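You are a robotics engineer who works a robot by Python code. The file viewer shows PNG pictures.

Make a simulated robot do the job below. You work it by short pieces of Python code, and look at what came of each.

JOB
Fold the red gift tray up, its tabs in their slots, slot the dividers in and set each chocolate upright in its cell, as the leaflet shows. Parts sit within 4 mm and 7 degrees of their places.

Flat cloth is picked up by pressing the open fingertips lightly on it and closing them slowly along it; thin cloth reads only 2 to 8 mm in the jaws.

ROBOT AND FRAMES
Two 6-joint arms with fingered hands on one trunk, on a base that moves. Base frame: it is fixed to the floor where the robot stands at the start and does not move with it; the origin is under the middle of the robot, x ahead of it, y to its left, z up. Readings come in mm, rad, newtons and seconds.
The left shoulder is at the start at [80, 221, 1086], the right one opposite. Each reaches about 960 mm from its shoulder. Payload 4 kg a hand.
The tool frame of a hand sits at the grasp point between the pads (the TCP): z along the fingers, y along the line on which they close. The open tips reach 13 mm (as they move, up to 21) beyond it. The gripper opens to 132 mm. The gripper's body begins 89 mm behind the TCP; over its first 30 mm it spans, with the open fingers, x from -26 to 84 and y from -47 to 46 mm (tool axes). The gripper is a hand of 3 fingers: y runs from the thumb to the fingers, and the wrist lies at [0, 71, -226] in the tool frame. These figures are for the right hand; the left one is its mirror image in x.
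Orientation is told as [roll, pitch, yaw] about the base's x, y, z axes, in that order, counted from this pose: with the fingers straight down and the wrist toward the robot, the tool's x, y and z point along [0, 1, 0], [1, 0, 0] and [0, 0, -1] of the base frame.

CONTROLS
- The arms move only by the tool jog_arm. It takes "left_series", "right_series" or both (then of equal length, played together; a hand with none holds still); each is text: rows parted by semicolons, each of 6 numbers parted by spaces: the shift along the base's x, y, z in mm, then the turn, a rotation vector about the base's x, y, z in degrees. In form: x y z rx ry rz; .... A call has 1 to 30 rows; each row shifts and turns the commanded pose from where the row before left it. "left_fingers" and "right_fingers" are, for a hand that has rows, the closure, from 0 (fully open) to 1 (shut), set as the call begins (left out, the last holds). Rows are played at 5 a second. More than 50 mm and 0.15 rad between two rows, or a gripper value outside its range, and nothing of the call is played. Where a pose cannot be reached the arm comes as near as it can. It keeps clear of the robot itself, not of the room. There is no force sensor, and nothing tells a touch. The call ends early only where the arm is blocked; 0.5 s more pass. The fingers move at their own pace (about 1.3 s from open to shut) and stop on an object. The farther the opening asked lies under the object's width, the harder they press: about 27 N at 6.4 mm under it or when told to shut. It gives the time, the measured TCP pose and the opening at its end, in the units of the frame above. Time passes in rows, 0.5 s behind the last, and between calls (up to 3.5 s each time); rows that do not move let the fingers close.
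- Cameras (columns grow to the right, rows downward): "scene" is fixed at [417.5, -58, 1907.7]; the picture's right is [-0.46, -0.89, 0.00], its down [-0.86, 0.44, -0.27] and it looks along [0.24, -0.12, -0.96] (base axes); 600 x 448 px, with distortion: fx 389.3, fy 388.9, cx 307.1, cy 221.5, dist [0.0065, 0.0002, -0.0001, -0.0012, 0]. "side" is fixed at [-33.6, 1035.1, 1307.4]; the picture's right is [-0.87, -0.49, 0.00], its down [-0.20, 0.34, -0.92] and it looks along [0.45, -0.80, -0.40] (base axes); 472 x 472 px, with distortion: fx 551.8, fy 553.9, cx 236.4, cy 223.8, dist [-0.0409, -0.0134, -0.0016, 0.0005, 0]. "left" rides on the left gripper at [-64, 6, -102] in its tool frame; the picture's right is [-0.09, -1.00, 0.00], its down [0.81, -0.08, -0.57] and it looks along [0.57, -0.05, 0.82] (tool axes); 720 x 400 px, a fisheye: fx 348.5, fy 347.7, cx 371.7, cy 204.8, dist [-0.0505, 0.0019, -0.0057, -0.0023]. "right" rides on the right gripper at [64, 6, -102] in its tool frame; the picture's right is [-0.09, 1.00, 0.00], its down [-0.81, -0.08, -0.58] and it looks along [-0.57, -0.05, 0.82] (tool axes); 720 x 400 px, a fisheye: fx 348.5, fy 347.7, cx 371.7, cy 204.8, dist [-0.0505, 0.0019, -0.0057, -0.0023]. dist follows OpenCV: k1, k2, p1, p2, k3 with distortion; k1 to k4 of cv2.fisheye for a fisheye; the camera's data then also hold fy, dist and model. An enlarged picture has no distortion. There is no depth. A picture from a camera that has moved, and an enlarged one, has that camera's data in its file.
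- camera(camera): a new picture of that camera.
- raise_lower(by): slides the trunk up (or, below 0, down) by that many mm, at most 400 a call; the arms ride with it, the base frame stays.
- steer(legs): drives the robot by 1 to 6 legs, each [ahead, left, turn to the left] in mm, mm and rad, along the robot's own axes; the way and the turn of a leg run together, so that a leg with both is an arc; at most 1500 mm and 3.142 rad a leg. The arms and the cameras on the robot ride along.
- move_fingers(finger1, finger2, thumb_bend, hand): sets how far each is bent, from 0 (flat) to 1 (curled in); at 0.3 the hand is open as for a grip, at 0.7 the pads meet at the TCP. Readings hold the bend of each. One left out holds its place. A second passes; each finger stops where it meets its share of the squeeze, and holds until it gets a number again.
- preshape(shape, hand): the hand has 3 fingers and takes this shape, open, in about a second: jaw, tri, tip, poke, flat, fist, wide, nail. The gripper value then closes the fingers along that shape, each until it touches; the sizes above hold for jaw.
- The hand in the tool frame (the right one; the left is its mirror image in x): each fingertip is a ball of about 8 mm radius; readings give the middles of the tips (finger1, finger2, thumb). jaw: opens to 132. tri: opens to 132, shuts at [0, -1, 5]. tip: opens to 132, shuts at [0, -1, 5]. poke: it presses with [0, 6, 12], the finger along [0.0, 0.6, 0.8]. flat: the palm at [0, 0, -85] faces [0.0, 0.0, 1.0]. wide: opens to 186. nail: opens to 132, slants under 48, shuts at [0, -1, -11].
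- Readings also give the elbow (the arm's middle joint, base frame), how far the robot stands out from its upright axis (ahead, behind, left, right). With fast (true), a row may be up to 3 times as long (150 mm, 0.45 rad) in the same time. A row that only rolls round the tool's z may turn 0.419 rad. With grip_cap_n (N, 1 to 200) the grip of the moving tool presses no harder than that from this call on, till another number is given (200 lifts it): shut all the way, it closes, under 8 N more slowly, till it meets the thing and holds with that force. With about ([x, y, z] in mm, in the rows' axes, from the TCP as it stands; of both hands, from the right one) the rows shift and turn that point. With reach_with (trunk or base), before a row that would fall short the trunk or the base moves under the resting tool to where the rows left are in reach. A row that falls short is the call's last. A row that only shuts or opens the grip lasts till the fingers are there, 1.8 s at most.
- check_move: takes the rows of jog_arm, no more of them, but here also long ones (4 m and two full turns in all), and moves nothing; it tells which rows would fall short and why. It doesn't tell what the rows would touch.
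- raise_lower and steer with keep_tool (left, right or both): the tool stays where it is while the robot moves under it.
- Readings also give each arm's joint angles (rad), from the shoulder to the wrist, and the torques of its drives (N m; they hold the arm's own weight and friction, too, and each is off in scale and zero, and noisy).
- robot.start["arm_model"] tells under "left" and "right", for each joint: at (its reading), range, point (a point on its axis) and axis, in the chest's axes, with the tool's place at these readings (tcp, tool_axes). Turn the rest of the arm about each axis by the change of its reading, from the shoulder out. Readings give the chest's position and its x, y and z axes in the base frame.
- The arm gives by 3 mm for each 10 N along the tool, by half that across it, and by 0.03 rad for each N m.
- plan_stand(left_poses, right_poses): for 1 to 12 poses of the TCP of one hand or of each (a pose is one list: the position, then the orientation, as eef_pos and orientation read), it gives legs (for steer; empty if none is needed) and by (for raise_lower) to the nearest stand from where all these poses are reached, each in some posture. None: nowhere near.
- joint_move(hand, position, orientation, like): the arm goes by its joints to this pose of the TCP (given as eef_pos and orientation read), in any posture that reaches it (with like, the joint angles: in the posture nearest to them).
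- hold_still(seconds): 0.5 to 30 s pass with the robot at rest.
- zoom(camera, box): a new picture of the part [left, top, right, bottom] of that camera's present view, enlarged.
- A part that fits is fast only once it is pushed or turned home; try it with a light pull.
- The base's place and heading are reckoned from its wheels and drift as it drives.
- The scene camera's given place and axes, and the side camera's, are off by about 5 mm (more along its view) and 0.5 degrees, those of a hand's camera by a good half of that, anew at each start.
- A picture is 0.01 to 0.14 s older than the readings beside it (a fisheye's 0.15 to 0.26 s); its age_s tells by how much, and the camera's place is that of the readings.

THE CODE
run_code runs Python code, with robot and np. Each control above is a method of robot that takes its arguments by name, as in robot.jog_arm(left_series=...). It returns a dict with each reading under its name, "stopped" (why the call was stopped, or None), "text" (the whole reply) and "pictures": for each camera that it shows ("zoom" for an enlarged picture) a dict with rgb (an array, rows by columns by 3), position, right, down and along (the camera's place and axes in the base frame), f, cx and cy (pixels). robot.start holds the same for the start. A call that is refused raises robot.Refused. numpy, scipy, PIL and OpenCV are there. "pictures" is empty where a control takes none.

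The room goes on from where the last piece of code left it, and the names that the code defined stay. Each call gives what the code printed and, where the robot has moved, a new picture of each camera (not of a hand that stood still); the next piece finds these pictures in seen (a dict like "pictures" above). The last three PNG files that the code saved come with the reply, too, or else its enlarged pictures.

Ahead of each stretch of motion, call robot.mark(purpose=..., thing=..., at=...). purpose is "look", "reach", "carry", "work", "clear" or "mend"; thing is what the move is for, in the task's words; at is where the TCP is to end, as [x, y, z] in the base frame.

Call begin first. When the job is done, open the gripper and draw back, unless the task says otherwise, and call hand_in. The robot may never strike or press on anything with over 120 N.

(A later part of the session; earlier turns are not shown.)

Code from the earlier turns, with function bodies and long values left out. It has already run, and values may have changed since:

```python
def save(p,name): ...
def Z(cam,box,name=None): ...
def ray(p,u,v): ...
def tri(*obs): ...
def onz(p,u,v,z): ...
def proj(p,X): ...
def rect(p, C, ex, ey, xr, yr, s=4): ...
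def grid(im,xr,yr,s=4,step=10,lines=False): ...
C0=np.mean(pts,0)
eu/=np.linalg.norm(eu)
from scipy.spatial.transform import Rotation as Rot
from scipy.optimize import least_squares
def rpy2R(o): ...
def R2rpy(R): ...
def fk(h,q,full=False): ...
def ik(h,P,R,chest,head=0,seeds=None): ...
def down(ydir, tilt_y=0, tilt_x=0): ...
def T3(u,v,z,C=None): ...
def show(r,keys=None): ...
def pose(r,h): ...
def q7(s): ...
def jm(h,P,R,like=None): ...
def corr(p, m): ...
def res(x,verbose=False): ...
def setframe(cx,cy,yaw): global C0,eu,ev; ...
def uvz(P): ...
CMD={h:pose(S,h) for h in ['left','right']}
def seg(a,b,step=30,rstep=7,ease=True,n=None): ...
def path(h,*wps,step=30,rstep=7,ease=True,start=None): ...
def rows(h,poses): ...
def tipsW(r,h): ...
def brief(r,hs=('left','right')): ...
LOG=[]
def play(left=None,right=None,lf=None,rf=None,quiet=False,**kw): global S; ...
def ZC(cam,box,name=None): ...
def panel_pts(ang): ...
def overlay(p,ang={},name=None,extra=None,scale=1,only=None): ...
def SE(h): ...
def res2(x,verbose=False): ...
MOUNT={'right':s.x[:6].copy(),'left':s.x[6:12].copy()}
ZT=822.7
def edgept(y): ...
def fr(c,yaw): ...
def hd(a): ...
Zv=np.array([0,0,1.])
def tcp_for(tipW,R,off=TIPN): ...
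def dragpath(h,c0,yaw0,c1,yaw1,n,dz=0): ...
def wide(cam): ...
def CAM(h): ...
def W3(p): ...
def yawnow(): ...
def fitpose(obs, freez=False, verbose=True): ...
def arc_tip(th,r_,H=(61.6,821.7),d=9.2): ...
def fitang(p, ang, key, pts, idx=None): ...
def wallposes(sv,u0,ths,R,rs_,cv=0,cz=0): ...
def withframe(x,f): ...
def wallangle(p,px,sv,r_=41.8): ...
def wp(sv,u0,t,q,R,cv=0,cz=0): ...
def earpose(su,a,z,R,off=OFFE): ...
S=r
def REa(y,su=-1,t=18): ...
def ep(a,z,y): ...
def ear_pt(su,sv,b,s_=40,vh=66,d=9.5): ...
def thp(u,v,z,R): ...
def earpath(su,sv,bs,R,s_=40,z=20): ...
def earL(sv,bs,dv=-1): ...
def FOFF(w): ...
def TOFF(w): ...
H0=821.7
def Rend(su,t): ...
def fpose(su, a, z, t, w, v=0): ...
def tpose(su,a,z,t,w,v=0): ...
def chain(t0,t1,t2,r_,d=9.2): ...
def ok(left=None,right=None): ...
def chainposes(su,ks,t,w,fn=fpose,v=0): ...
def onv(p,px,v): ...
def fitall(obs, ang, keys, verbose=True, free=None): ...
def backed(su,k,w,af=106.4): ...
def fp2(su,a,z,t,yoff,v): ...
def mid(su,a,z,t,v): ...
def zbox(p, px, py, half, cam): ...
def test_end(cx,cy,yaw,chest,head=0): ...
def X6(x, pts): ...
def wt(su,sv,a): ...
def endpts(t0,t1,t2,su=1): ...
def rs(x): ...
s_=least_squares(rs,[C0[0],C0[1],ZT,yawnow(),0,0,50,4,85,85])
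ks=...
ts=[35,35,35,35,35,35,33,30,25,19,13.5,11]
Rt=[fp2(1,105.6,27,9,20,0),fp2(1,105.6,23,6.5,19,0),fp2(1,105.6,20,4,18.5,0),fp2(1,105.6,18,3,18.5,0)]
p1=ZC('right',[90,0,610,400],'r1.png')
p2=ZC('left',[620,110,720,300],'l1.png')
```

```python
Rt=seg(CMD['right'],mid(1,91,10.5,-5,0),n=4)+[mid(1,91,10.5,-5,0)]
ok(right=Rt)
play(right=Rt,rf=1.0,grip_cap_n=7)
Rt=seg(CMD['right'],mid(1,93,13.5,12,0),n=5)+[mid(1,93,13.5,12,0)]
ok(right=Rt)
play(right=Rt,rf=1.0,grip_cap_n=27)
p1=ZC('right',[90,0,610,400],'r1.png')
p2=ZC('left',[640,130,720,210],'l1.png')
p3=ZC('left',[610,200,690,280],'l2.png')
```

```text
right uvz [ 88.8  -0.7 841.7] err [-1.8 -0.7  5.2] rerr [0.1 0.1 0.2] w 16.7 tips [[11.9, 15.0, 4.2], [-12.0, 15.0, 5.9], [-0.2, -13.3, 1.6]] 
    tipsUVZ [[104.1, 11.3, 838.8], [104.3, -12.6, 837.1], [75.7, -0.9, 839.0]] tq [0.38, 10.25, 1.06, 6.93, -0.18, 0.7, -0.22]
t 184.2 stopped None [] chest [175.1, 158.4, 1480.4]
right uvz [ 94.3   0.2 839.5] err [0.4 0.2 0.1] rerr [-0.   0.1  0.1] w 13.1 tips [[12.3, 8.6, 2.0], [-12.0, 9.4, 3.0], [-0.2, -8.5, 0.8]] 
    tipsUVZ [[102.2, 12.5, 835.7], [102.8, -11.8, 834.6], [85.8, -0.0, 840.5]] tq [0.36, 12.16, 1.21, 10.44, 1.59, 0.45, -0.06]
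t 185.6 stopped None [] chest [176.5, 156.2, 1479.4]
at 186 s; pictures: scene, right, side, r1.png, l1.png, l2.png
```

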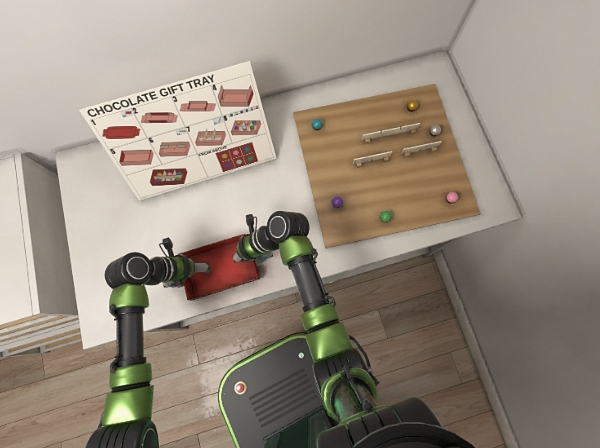

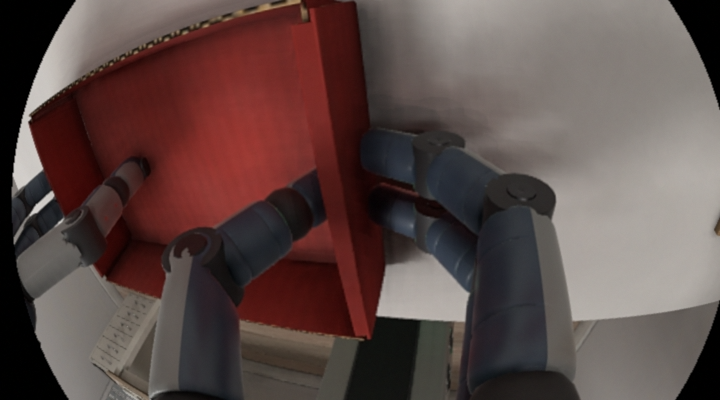

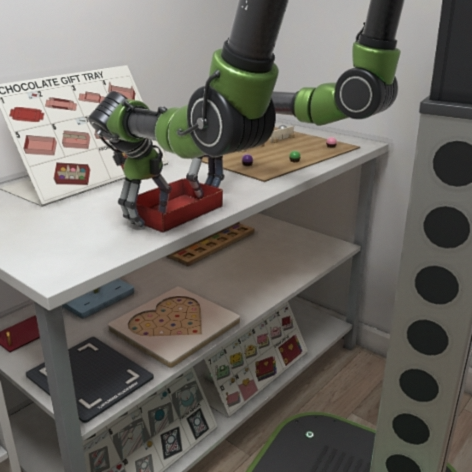

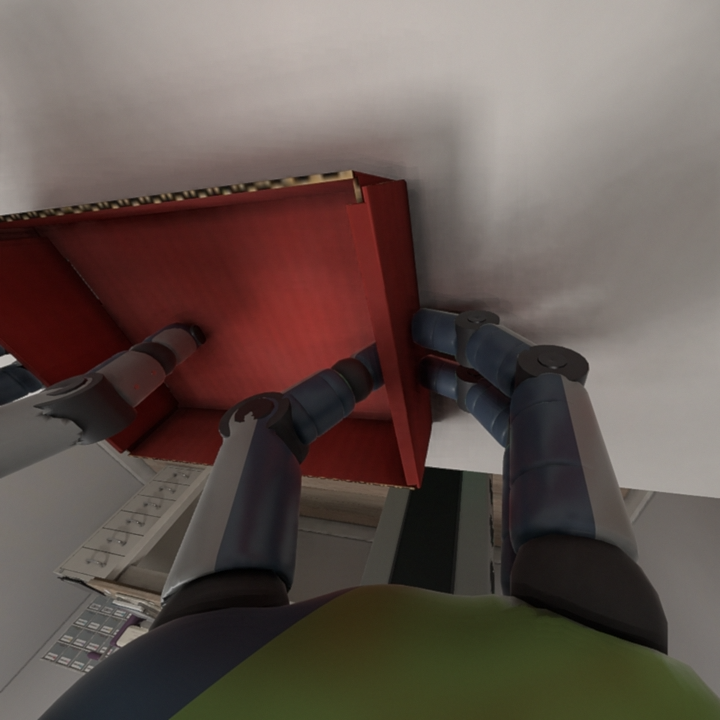

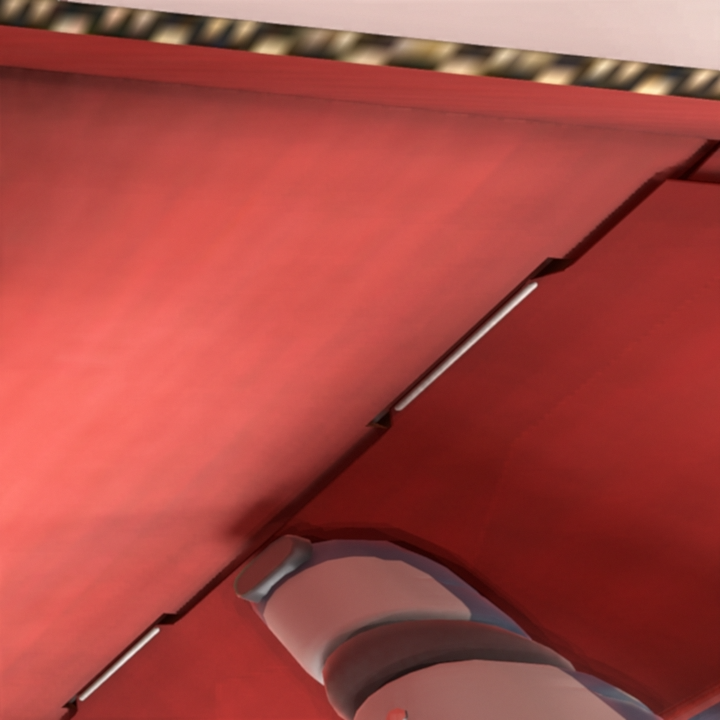

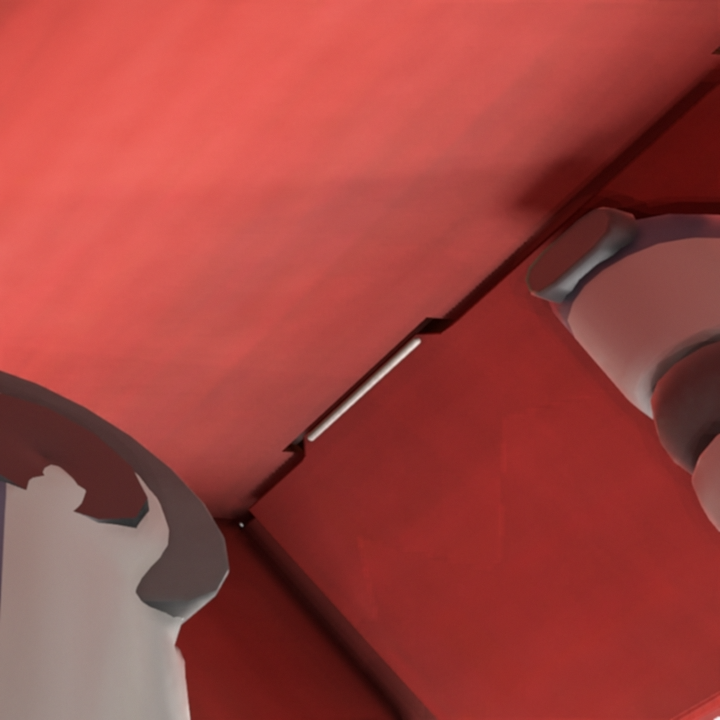

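```python
print(set((r.get('left_shape'),r.get('right_shape')) for a,r in LOG))
pb=Z('scene',[340,95,460,185],'b1.png')
pl=Z('scene',[180,95,280,185],'b2.png')
ps=Z('side',[230,100,370,190],'b3.png')
```

```text
{('nail', 'jaw'), ('nail', 'nail'), ('wide', 'wide'), ('fingers', 'wide'), ('wide', 'nail')}
at 186 s; pictures: b1.png, b2.png, b3.png
```

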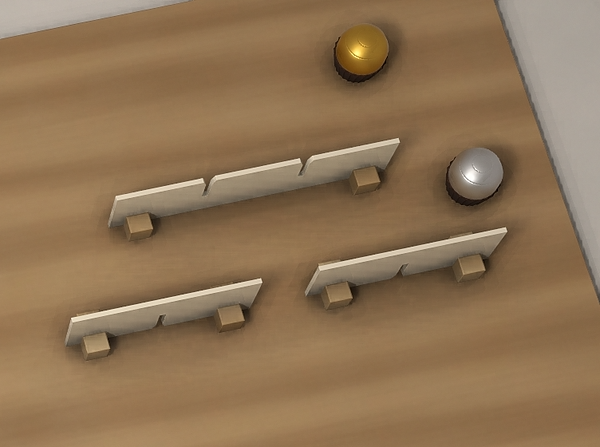

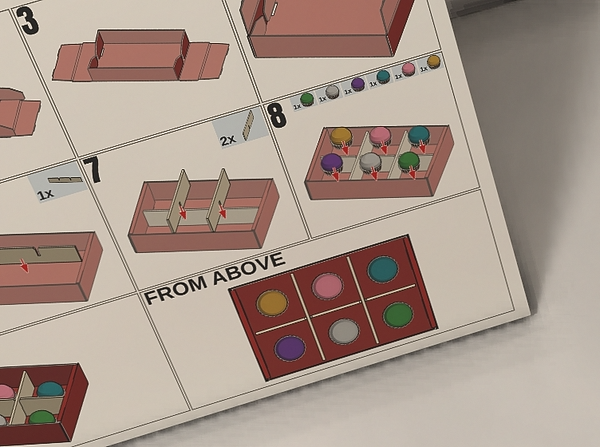

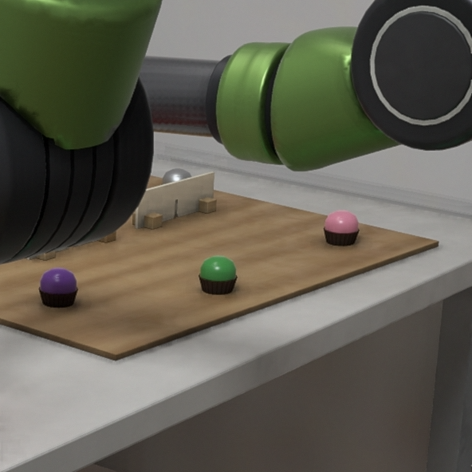

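```python
print({k:v for k,v in robot.start.items() if k in('stands out','chest position','robot x, y, heading')})
pb1=Z('scene',[200,300,400,448],'b1.png')
ps1=Z('side',[230,300,472,472],'b3.png')
print(MOUNT)
```

```text
{'robot x, y, heading': [0.2, 3.2, 0.0], 'stands out': [654.0, 290.0, 424.0, 315.0], 'chest position': [2.9, 0.7, 1086.5]}
{'right': array([ 4.27,  0.97, -3.72, -0.16, -0.1 ,  0.07]), 'left': array([-2.17,  1.98,  3.49, -0.35,  0.23, -0.11])}
at 186 s; pictures: b1.png, b3.png
```

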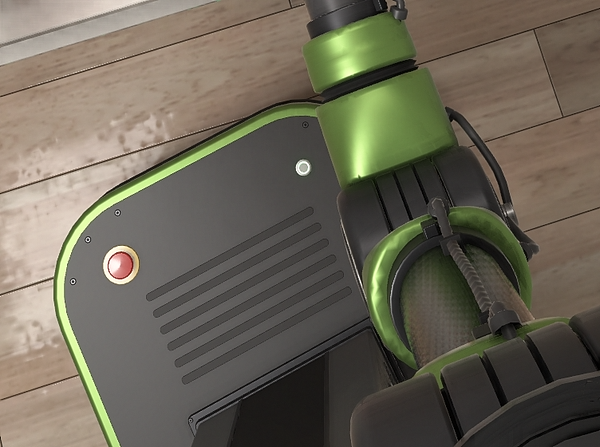

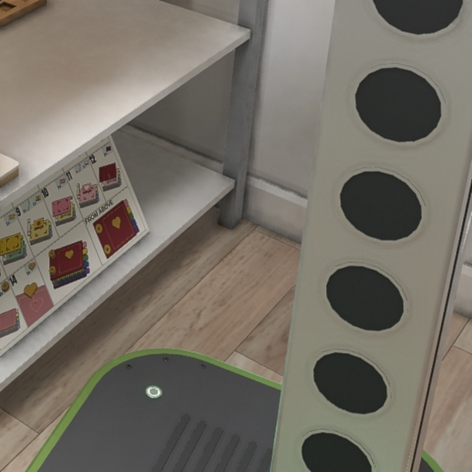

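```python
X,e=tri((pb1,303,168),(ps1,153,392)); print('button',X,e)
zb=X[2]-5
B0=np.array([173.5,157.8])
for px in [(170,165),(270,108),(100,200),(62,250),(54,295),(108,440),(310,102)]:
    print('scene',(onz(pb1,*px,zb)[:2]-B0).round(0))
for px in [(30,472),(90,380),(120,357),(160,349),(200,355),(280,387)]:
    q=onz(ps1,*px,zb)[:2]; print('side',(q-B0).round(0),'clear',round(530.8-q@[0.982,-0.189]))
# board items
for nm,px,z in [('L1',(116,197),866),('L2',(399,140),866),('A1',(72,319),866),('A2',(262,280),866),('B1',(319,266),866),('B2',(507,229),866)]:
    print(nm,onz(pb,*px,z+5).round(0))
```

```text
button [336.18  10.13 259.17] [0.7, 0.7]
scene [248.   9.]
scene [ 252. -143.]
scene [251. 111.]
scene [218. 181.]
scene [172. 213.]
scene [-14. 221.]
scene [ 234. -194.]
side [244.  43.] clear 159
side [ 246. -131.] clear 124
side [ 229. -191.] clear 129
side [ 187. -233.] clear 163
side [ 134. -249.] clear 212
side [  19. -245.] clear 325
L1 [ 832. -457.  871.]
L2 [ 787. -626.  871.]
A1 [ 775. -395.  871.]
A2 [ 745. -506.  871.]
B1 [ 738. -541.  871.]
B2 [ 707. -652.  871.]
at 186 s; pictures: none, as the robot has not moved
```

```python
Rt=[mid(1,93,13,9,0)]; Rt+=seg(Rt[-1],mid(1,92,17,4,0),n=2)
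ok(right=Rt)
robot.mark(purpose='work',thing='right end of the gift tray: check that the tabs hold',at=[float(x) for x in Rt[-1][0]])
play(right=Rt,rf=1-26/185)
p1=ZC('right',[90,0,610,400],'r1.png')
p2=ZC('left',[640,130,720,210],'l1.png')
p3=ZC('left',[320,0,720,400],'l2.png')
```

```text
right uvz [ 90.6   0.8 843.3] err [-1.7  0.8  0.3] rerr [-0.2 -0.1  0.2] w 25.4 tips [[12.2, 20.3, 4.1], [-11.3, 19.7, 5.2], [0.4, -19.3, 1.7]] 
    tipsUVZ [[110.5, 13.0, 837.9], [110.0, -10.5, 836.8], [71.2, 1.1, 842.9]] tq [0.57, 11.88, 1.21, 11.26, 0.82, 0.29, 0.04]
t 186.6 stopped None [] chest [176.2, 157.9, 1478.5]
at 187 s; pictures: scene, right, side, r1.png, l1.png, l2.png
```

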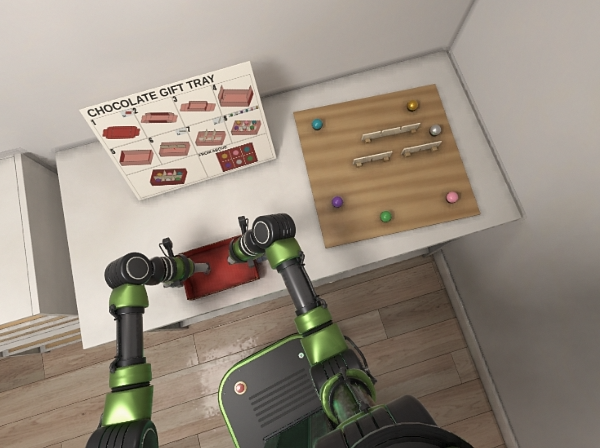

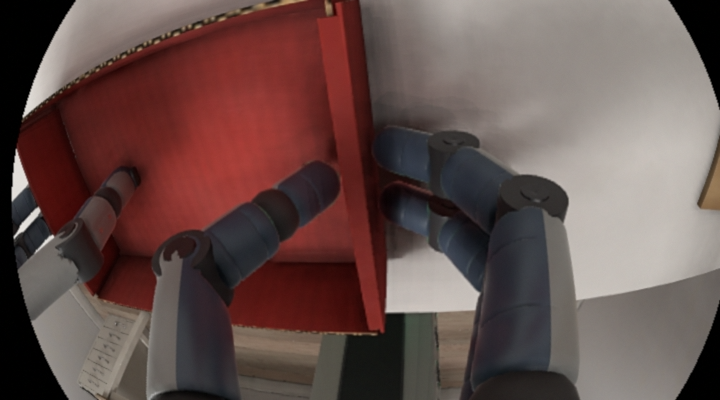

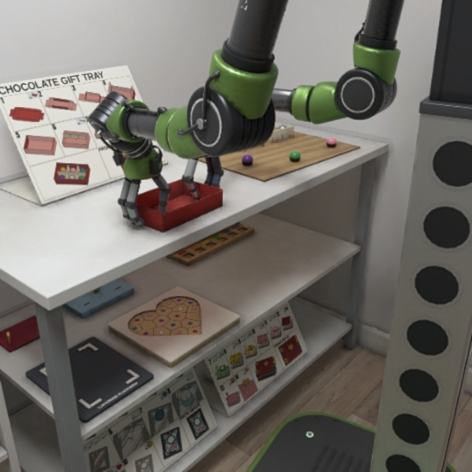

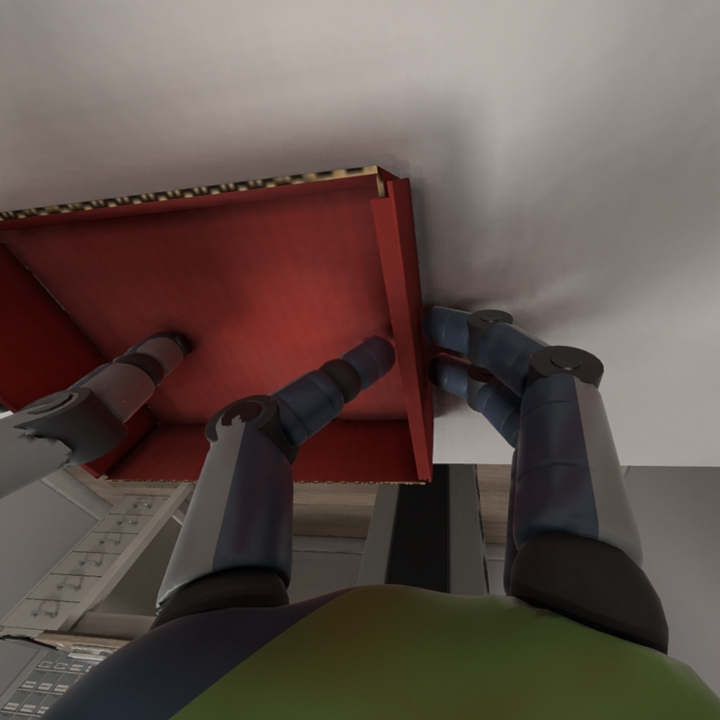

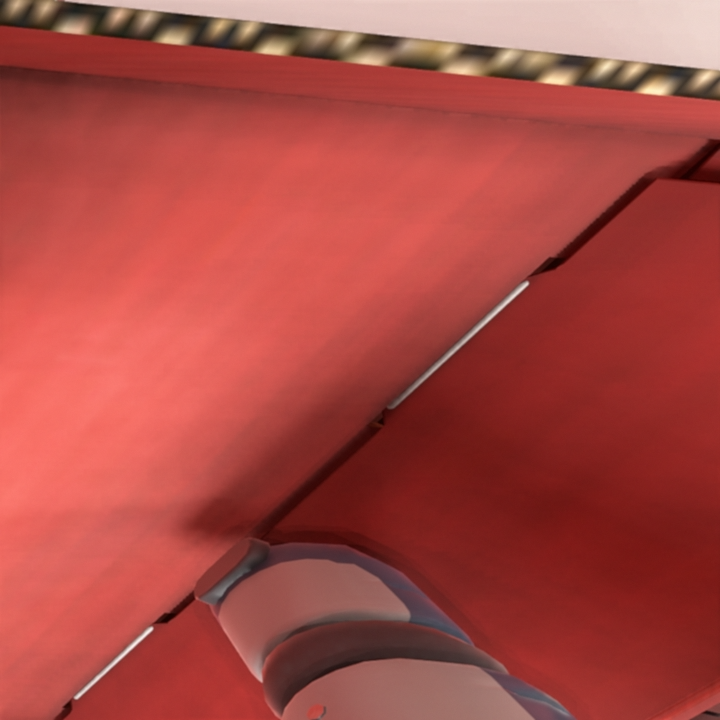

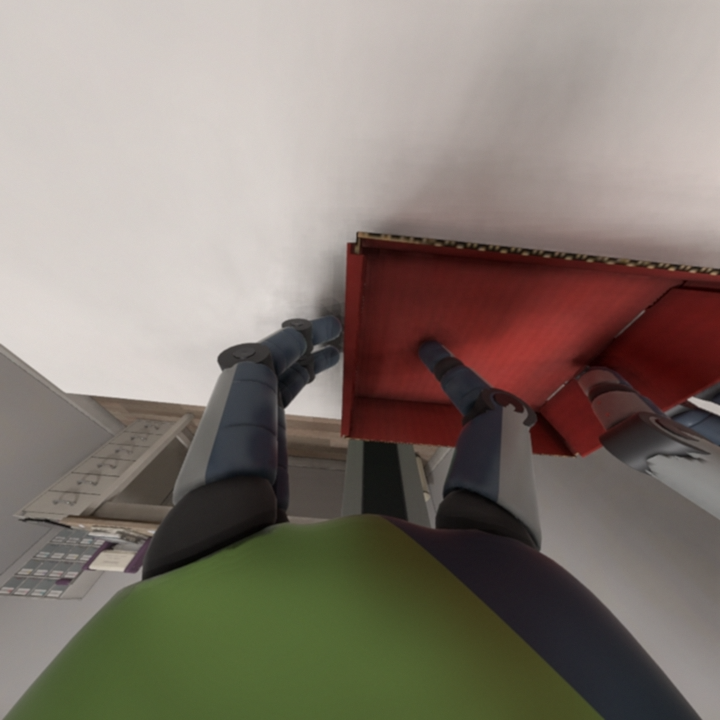

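```python
setframe(666.0,91.7,-10.2)
Pr,Rr=CMD['right']
Rt=seg(CMD['right'],(Pr+58*Zv+2*eu,Rr),n=4)
Rt+=seg(Rt[-1],(Pr+100*Zv+45*eu,down(-hd(60))),n=4)
L=seg(CMD['left'],mid(-1,91,19,0,1.5),n=2)
ok(left=L,right=Rt)
robot.mark(purpose='reach',thing='left end wall of the gift tray, to bring the tray to its place',at=[float(x) for x in L[-1][0]])
play(left=L,right=Rt[:4],quiet=True)
L=seg(CMD['left'],mid(-1,94,19,0,1.5),n=2)
play(left=L,lf=1.0,right=Rt[4:],grip_cap_n=20)
p1=ZC('right',[90,0,610,400],'r1.png')
p3=ZC('left',[320,0,720,400],'l2.png')
p4=Z('scene',[170,215,290,315],'s1.png')
```

```text
left uvz [-94.3   2.  846.4] err [-0.3  0.5  1.4] rerr [ 0.3  0.1 -0.3] w 21.7 tips [[-12.0, 4.1, 6.6], [12.1, 6.0, 6.1], [0.4, -35.9, 4.9]] 
    tipsUVZ [[-98.3, 14.0, 839.8], [-100.3, -10.0, 840.4], [-58.4, 1.5, 841.3]] tq [-0.27, 17.59, -0.26, 7.3, 0.37, 0.01, -0.07]
right uvz [137.8   1.2 943.1] err [-1.   1.1  0.1] rerr [0.  0.2 0. ] w 26.8 tips [[12.5, 19.6, 4.9], [-12.6, 21.2, 4.7], [0.0, -22.4, 3.7]] 
    tipsUVZ [[160.4, 6.3, 938.2], [153.4, -17.8, 938.5], [116.7, 8.8, 939.4]] tq [0.08, 11.86, 0.97, 11.97, 0.56, 0.52, 0.11]
t 189.3 stopped None [] chest [176.8, 157.6, 1479.4]
at 190 s; pictures: scene, right, left, side, r1.png, l2.png, s1.png
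```

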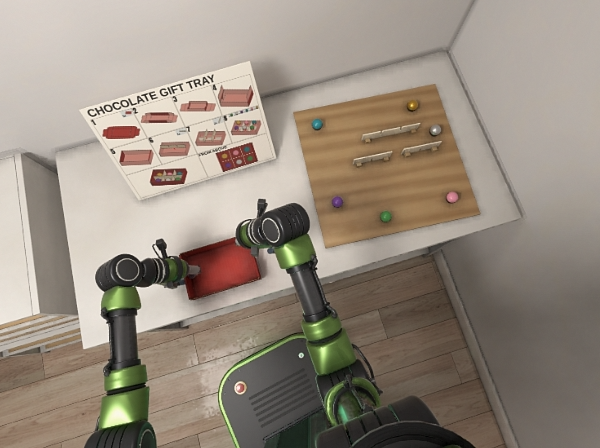

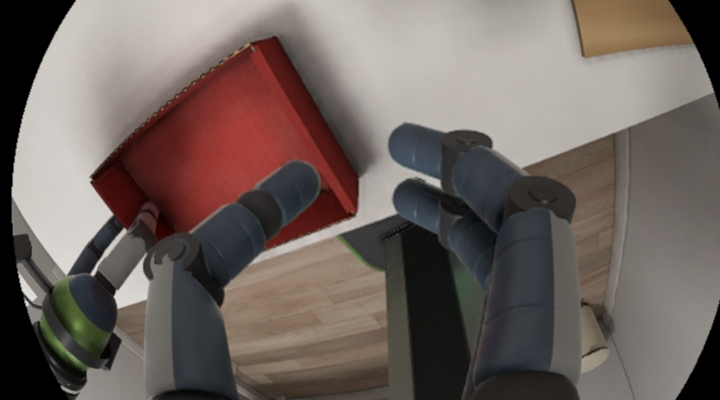

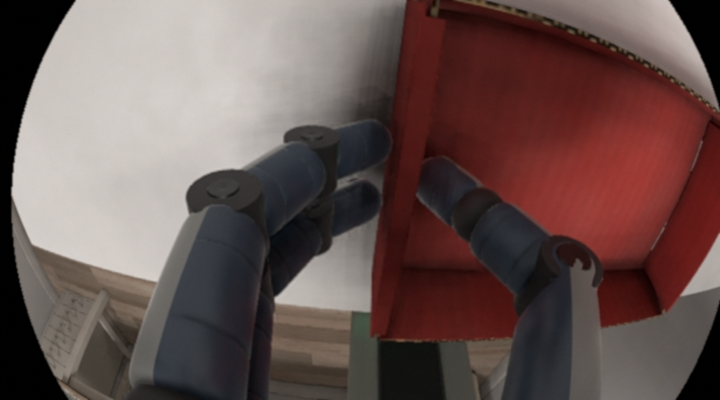

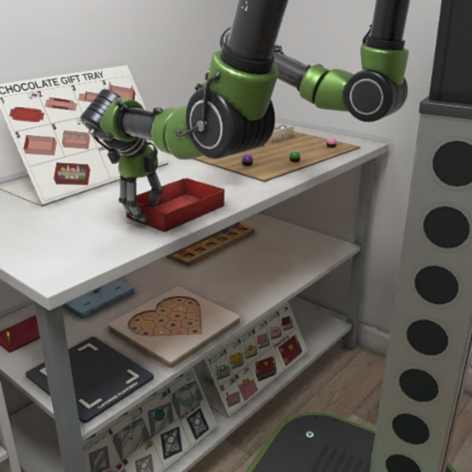

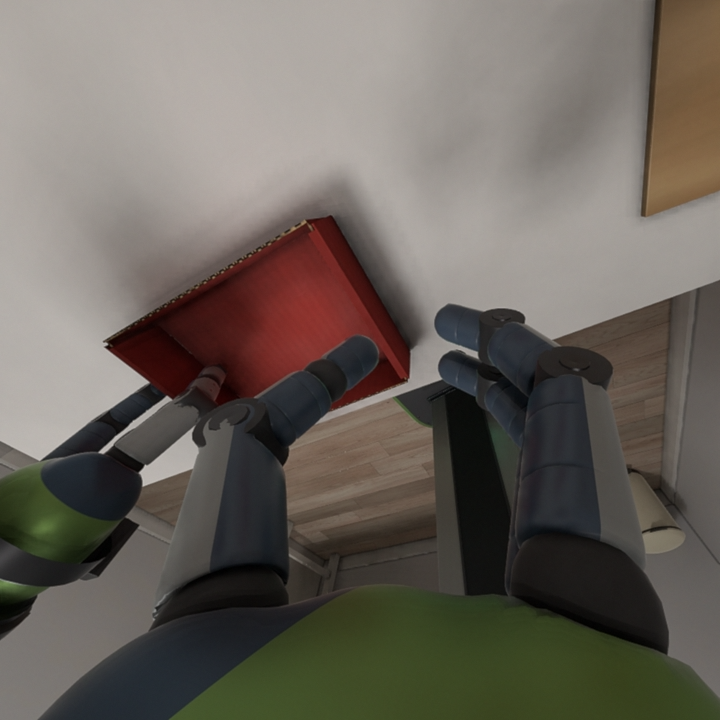

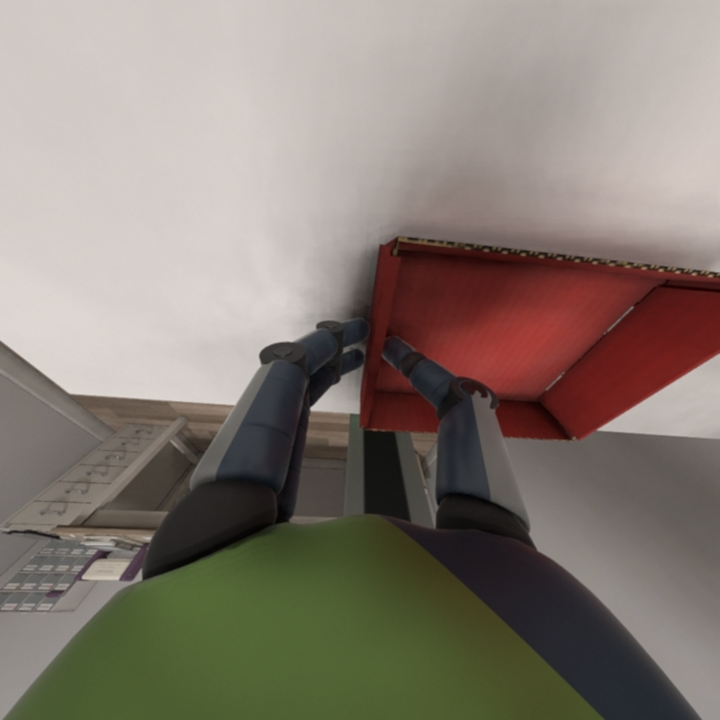

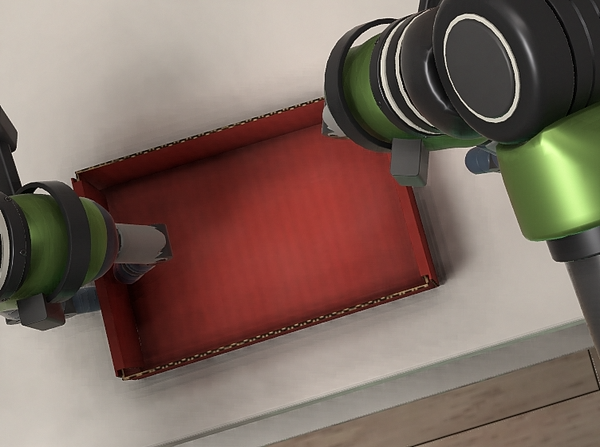

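```python
Pl,Rl=CMD['left']
L=[(Pl+4*Zv,Rl),(Pl+10*Zv,Rl)]
robot.mark(purpose='carry',thing='folded gift tray, back to its place beside the board',at=[642,50,846])
play(left=L,lf=1.0,grip_cap_n=22)
p1=ZC('right',[60,0,400,340],'r1.png')
p3=ZC('left',[380,0,720,400],'l2.png')
```

```text
left uvz [-92.8   1.8 855.3] err [1.2 0.3 0.3] rerr [ 0.3  0.1 -0.3] w 4.6 tips [[-12.2, 2.5, 5.0], [12.3, 1.8, 4.9], [-0.3, -16.2, 3.0]] 
    tipsUVZ [[-95.3, 14.0, 850.3], [-94.7, -10.5, 850.4], [-76.6, 2.0, 852.2]] tq [0.1, 17.2, -0.32, 7.83, 0.38, -0.11, -0.06]
t 191.1 stopped None [] chest [176.7, 157.6, 1479.4]
at 191 s; pictures: scene, left, side, r1.png, l2.png
```

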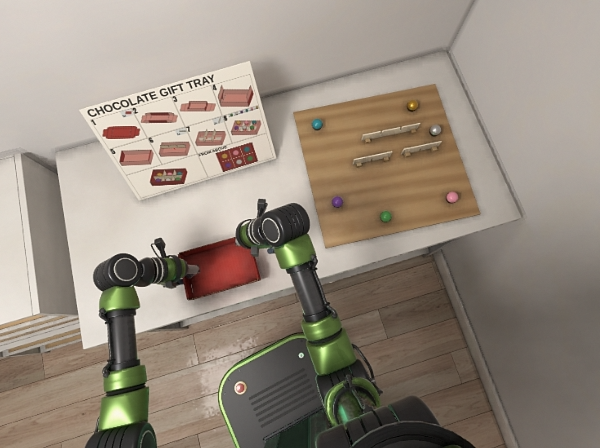

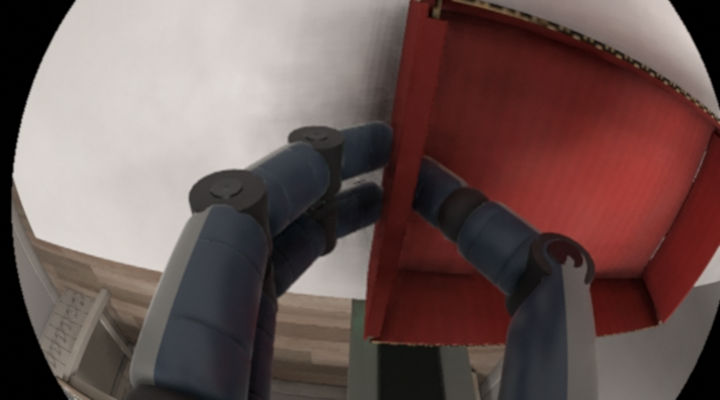

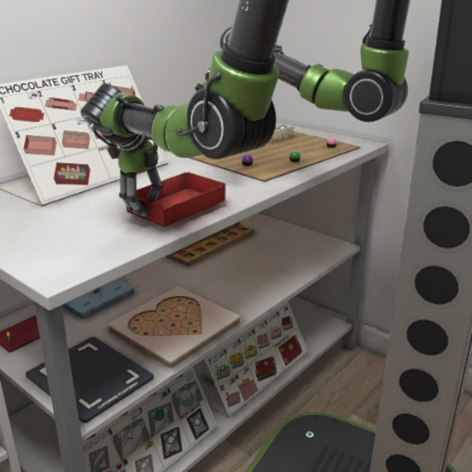

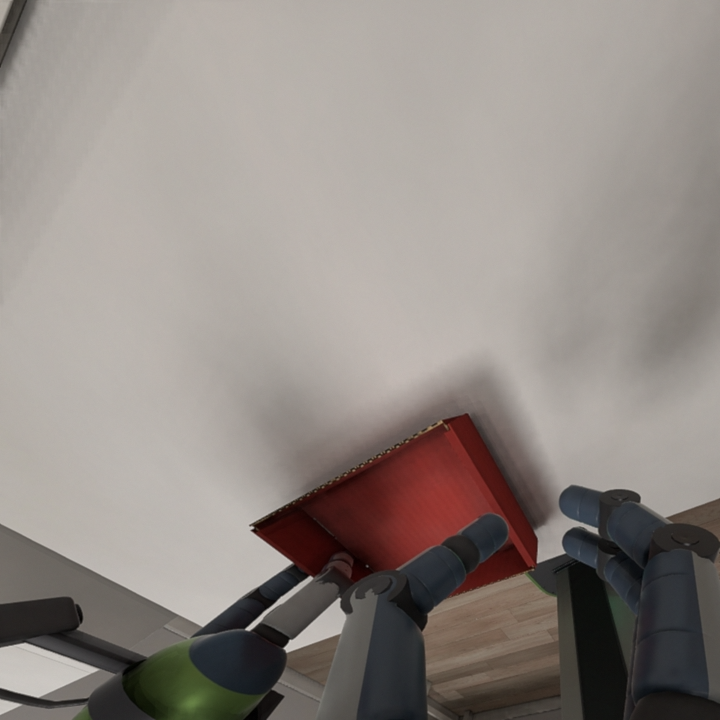

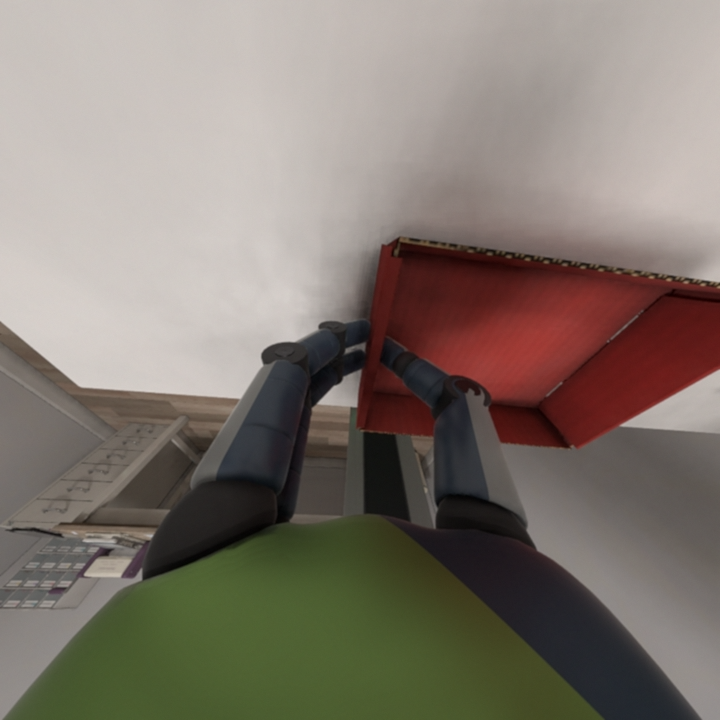

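```python
def rs(x):
    A=[[-97.4,62.2,42.4],[97.4,62.2,0],wt(1,1,x[6]),[97.4,-62.2,42.4]]
    a=[(250,530),(467,413),(445,420),(537,566)]
    B=[[-97.4,62.2,0],[-97.4,-62.2,42.4],wt(1,-1,x[7]),wt(-1,1,x[6]),[90.8,-60.6,0]]
    b=[(383,244),(357,431),(572,447),(400,239),(539,408)]
    return np.r_[(proj(p1,X6(x,A))-np.array(a)).ravel(),(proj(p3,X6(x,B))-np.array(b)).ravel()]
s_=least_squares(rs,[C0[0],C0[1],ZT+10,yawnow(),0,0,85,85]); print(s_.x.round(1),s_.fun.round(1))
XT=s_.x.copy()
before={h:pose(S,h) for h in('left','right')}; b0=np.array(S['robot x, y, heading'])
r=robot.steer(legs=[[22,-147,0]]); S=r; print(r['text'])
```

```text
[663.6  85.4 836.1 -11.2   1.1  -0.9  86.8  82.5] [-1.1 -0.   1.9 -2.5 -0.8 -0.8  0.8  1.9 -1.1  0.   1.3 -1.1  0.7  1.8 -0.2  0.7 -3.2 -0.8]
clock: 193.1
left_eef_pos: [705.4, 31.7, 857.2]
left_orientation: [0.005, -0.003, 1.387]
left_grip_width: 4.6
left_shape: wide
left_bend: [0.72, 0.72, 0.65]
left_fingertips: [[-12.2, 2.5, 5.0], [12.3, 1.8, 4.9], [-0.3, -16.2, 3.0]]
left_joint angles: [-0.269, 0.208, 0.0, 1.367, 0.695, -1.513, 1.648]
left_joint torques: [0.22, 16.73, -0.21, 7.7, 0.27, -0.01, -0.01]
left_elbow: [387.3, 196.7, 1122.4]
right_eef_pos: [663.7, -196.1, 943.5]
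right_orientation: [-0.003, 0.0, -2.092]
right_grip_width: 26.8
right_shape: wide
right_bend: [0.63, 0.62, 0.62]
right_fingertips: [[12.5, 19.6, 4.9], [-12.6, 21.2, 4.7], [0.0, -22.4, 3.7]]
right_joint angles: [0.108, -0.054, 0.0, 1.929, 0.634, -1.559, 2.072]
right_joint torques: [0.68, 10.6, 1.05, 12.0, 0.78, 0.37, 0.08]
right_elbow: [292.5, -216.3, 1102.7]
trunk travel left (down, up): [-732.0, 108.0]
robot x, y, heading: [195.7, 8.9, -0.011]
stands out: [600.0, 290.0, 306.0, 319.0]
chest position: [199.0, 4.8, 1479.4]
chest axes: [[1.0, -0.0096, -0.0023], [0.0096, 1.0, 0.0018], [0.0023, -0.0018, 1.0]]
at 193 s; pictures: scene, right, left, side
```

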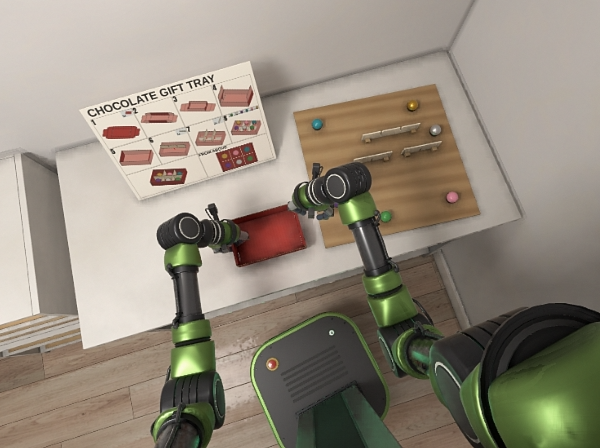

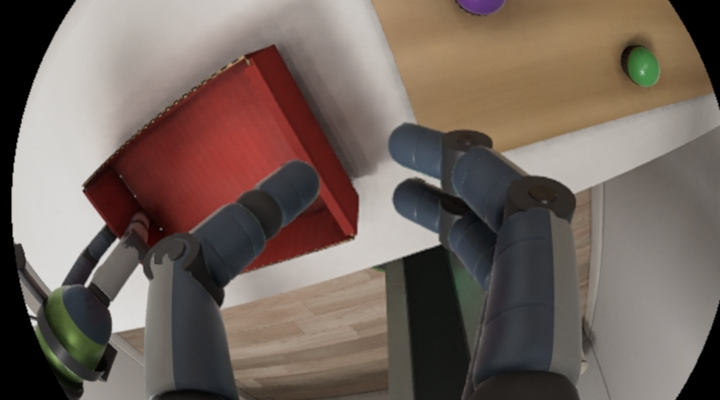

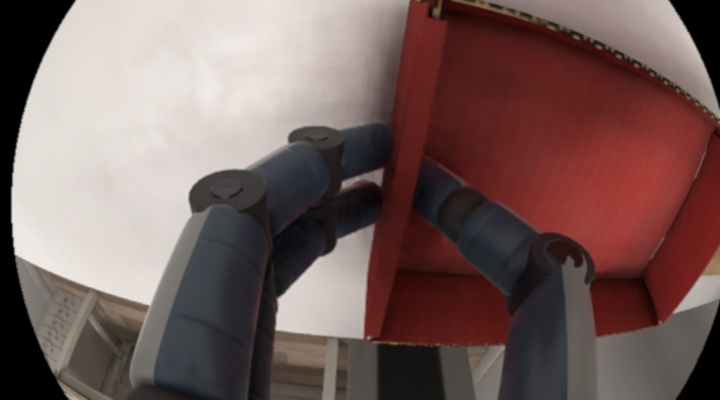

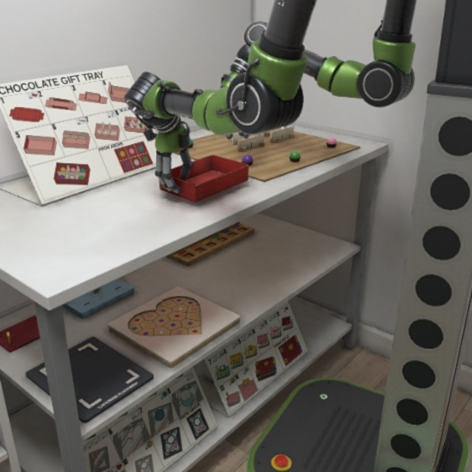

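```python
dP=np.mean([pose(S,h)[0]-before[h][0] for h in('left','right')],0); print([ (pose(S,h)[0]-before[h][0]).round(1) for h in('left','right')])
Q=Rot.from_euler('z',-0.003).as_matrix()
for h in('left','right'):
    CMD[h]=(CMD[h][0]+[dP[0],dP[1],0],Q@CMD[h][1]); print(h,(pose(S,h)[0]-CMD[h][0]).round(1),Rot.from_matrix(pose(S,h)[1]@CMD[h][1].T).as_rotvec(degrees=True).round(1))
c0=XT[:2]+dP[:2]
L=dragpath('left',c0,-11.4,(697,-22),35,11)
L+=seg(L[-1],(L[-1][0]-11*Zv,L[-1][1]),n=3)
Rd=down(-hd(-15))
Rt=path('right',(np.array([803,-534,925.]),Rd,36))
print(len(L),len(Rt),L[-1][0])
ok(left=L,right=Rt)
robot.mark(purpose='carry',thing='folded gift tray to its place (the right hand reaches for the long divider)',at=[float(x) for x in L[-1][0]])
play(left=L,right=Rt,rf=1-30/185)
setframe(697,-22,35)
p1=ZC('right',[160,0,560,400],'r1.png')
p3=ZC('left',[320,0,720,400],'l2.png')
```

```text
[array([  21.2, -151. ,    1.9]), array([  20.9, -152.2,    0.4])]
left [ 0.2 -0.6  2.2] [ 0.2  0.3 -0.2]
right [1.2 0.4 0.5] [0.1 0.1 0.3]
14 14 [639.74  60.8  844.  ]
left uvz [ 34.5 -21.4 846.9] err [-0.5 -1.   2.9] rerr [ 0.4  0.1 -0.2] w 4.5 tips [[-12.2, 2.5, 5.0], [12.3, 1.8, 4.9], [-0.3, -16.2, 3.0]] 
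    tipsUVZ [[24.0, -14.8, 842.0], [42.1, -31.3, 842.0], [45.6, -9.6, 843.8]] tq [0.29, 9.82, -0.27, 7.63, 0.17, 0.47, -0.1]
right uvz [588.8 245.5 924.9] err [-2.7 -0.2 -0.1] rerr [ 0.2 -0.1  0.3] w 30.7 tips [[12.0, 23.0, 4.8], [-12.5, 22.4, 5.1], [0.1, -23.8, 4.2]] 
    tipsUVZ [[599.0, 221.6, 920.0], [574.6, 224.1, 919.8], [590.8, 269.2, 920.7]] tq [0.36, 24.6, 1.16, 12.41, 0.24, 0.74, 0.0]
t 196.5 stopped None [] chest [198.0, 6.5, 1479.4]
at 197 s; pictures: scene, right, left, side, r1.png, l2.png
```

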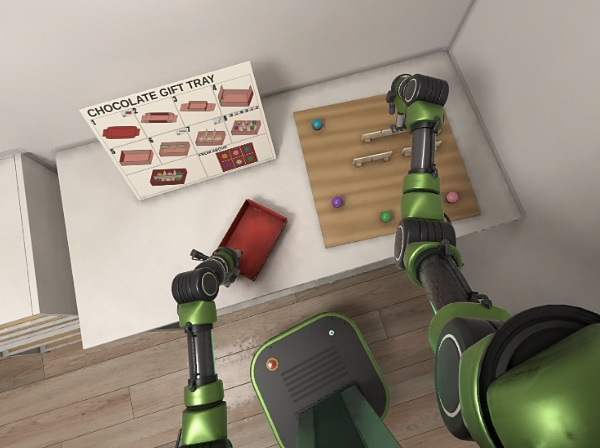

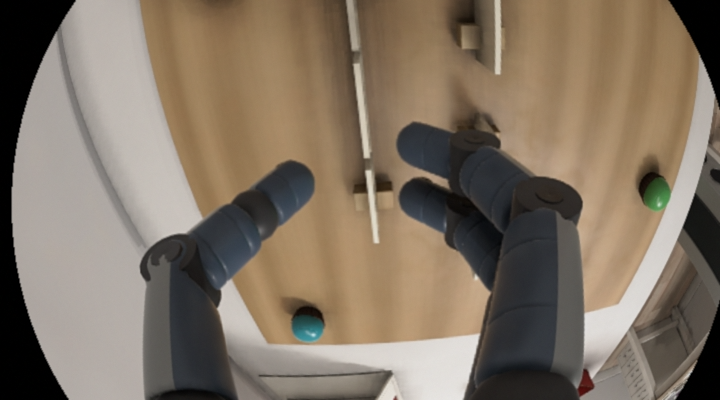

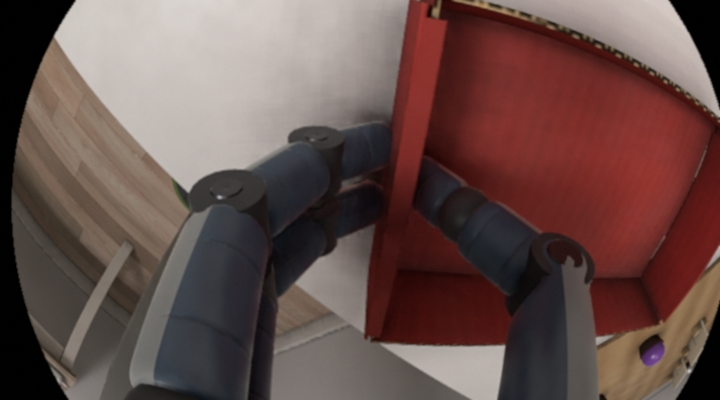

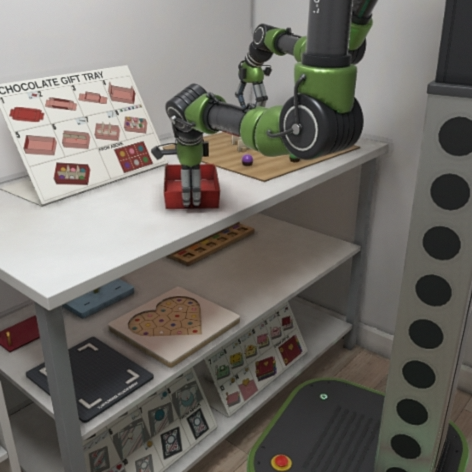

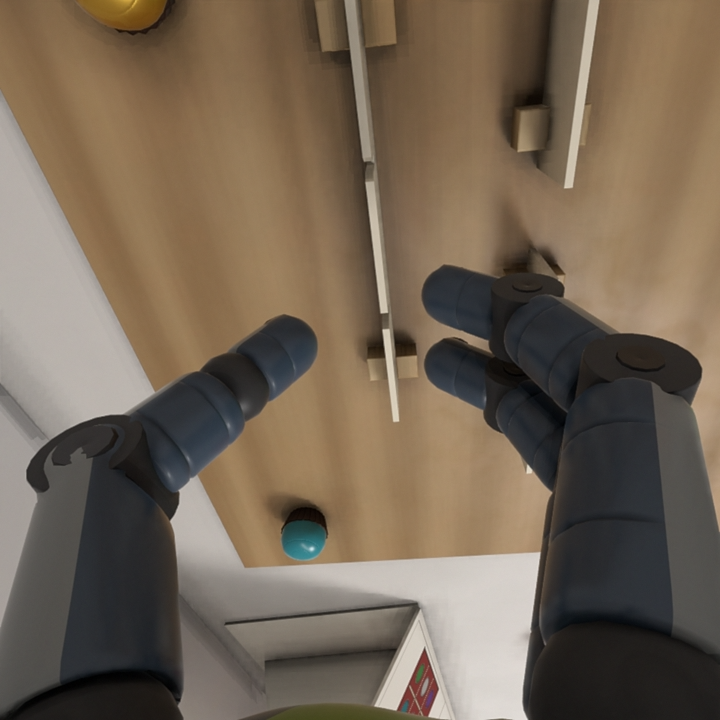

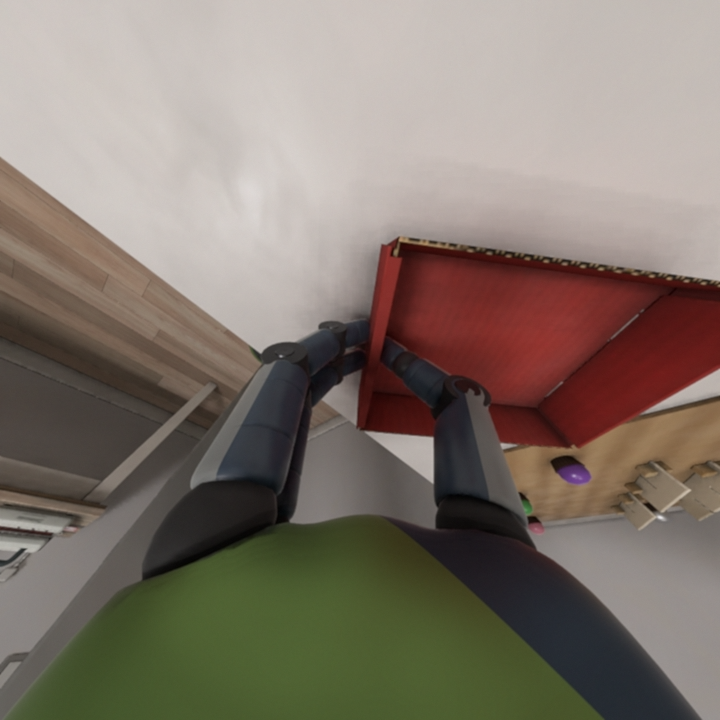

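```python
pa=ZC('right',[320,140,430,250],'r1.png')
pc=ZC('right',[305,0,415,110],'r2.png')
pd=Z('scene',[345,110,425,170],'s1.png')
```

```text
at 197 s; pictures: r1.png, r2.png, s1.png
```

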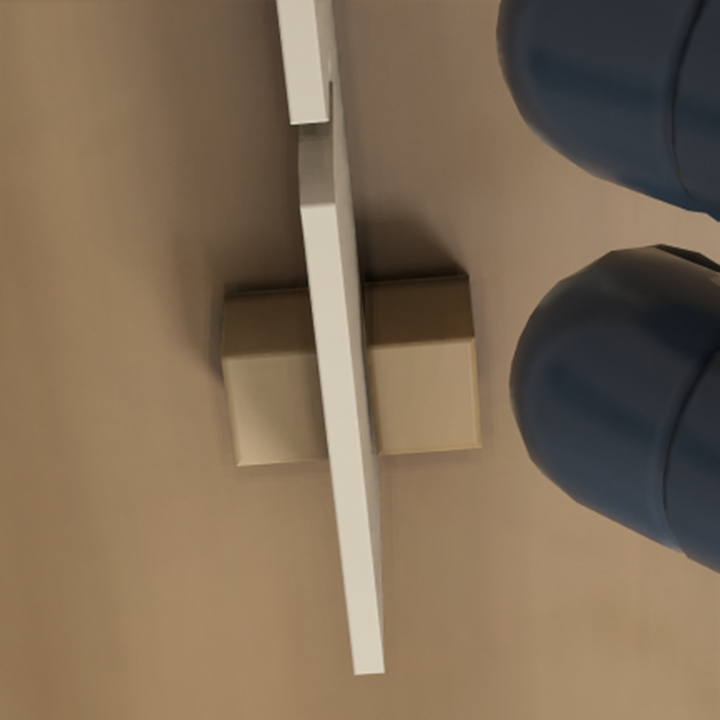

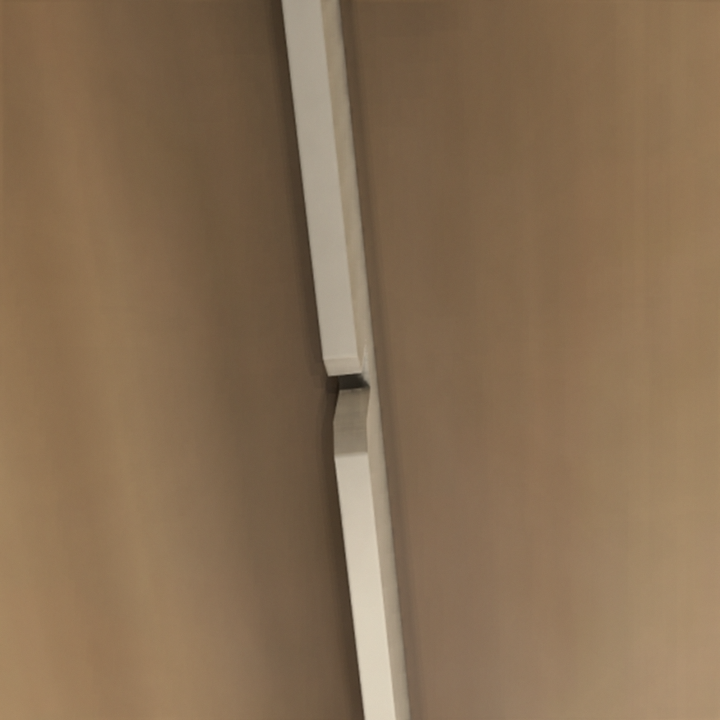

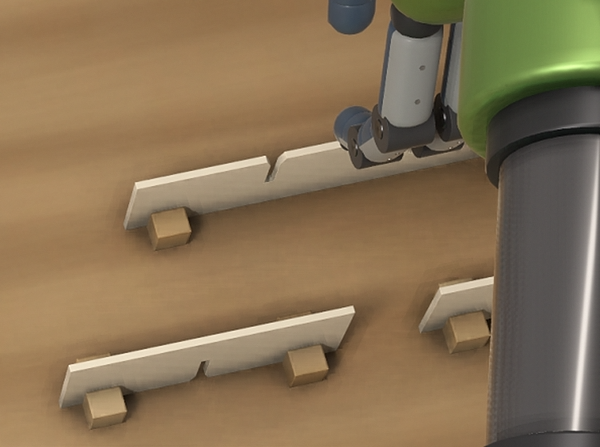

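```python
tw=tipsW(S,'right'); print(np.round(tw,1))
print(proj(pd,np.array(tw)))
# offset of the scene camera at this place, from the fingertip seen at (353,124)
o,d=ray(pd,353,125); t=tw[1]; off=t-(o+d*((t-o)@d)); print('scene offset',off)
pd2=dict(pd); pd2['position']=np.array(pd['position'])+off
for a,b in [((pa,370,673),(pd2,136,184)),((pa,318,207),(pd2,266,158)),((pa,309,123),(pd2,289,153))]:
    print(tri(a,b))
for z in (860,863,866):
    q=[onz(pa,370,673,z),onz(pa,318,207,z),onz(pa,309,123,z),onz(pc,351,455,z),onz(pc,340,359,z),onz(pc,302,0,z)]
    n1=(q[1]+q[2])/2;n2=(q[3]+q[4])/2; dd=q[5]-q[0]
    print(z,'end',q[0].round(1),'mid',((n1+n2)/2).round(1),'pitch',np.linalg.norm(n1-n2).round(1),'half',np.linalg.norm((n1+n2)/2-q[0]).round(1),'head',np.degrees(np.arctan2(dd[1],dd[0])).round(1)+90,'mouth',np.linalg.norm(q[1]-q[2]).round(1),'thick',np.linalg.norm(onz(pc,335,456,z)-onz(pc,367,454,z)).round(2))
```

```text
[[ 778.  -537.1  920. ]
 [ 784.8 -513.5  919.8]
 [ 826.3 -537.4  920.7]]
[[407.98 147.15]
 [345.06 158.78]
 [344.15  44.65]]
scene offset [-8.39  6.96 -6.49]
(array([ 824.96, -451.03,  862.02]), [0.9, 0.9])
(array([ 811.32, -502.74,  861.52]), [0.8, 0.8])
(array([ 808.72, -511.35,  862.87]), [1.0, 1.0])
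860 end [ 826.4 -449.   860. ] mid [ 803.5 -535.3  860. ] pitch 61.4 half 89.3 head -14.900000000000006 mouth 8.2 thick 2.94
863 end [ 825.6 -451.5  863. ] mid [ 803.  -536.3  863. ] pitch 60.3 half 87.7 head -14.900000000000006 mouth 8.1 thick 2.88
866 end [ 824.7 -454.1  866. ] mid [ 802.6 -537.3  866. ] pitch 59.2 half 86.1 head -14.900000000000006 mouth 7.9 thick 2.83
at 197 s; pictures: none, as the robot has not moved
```

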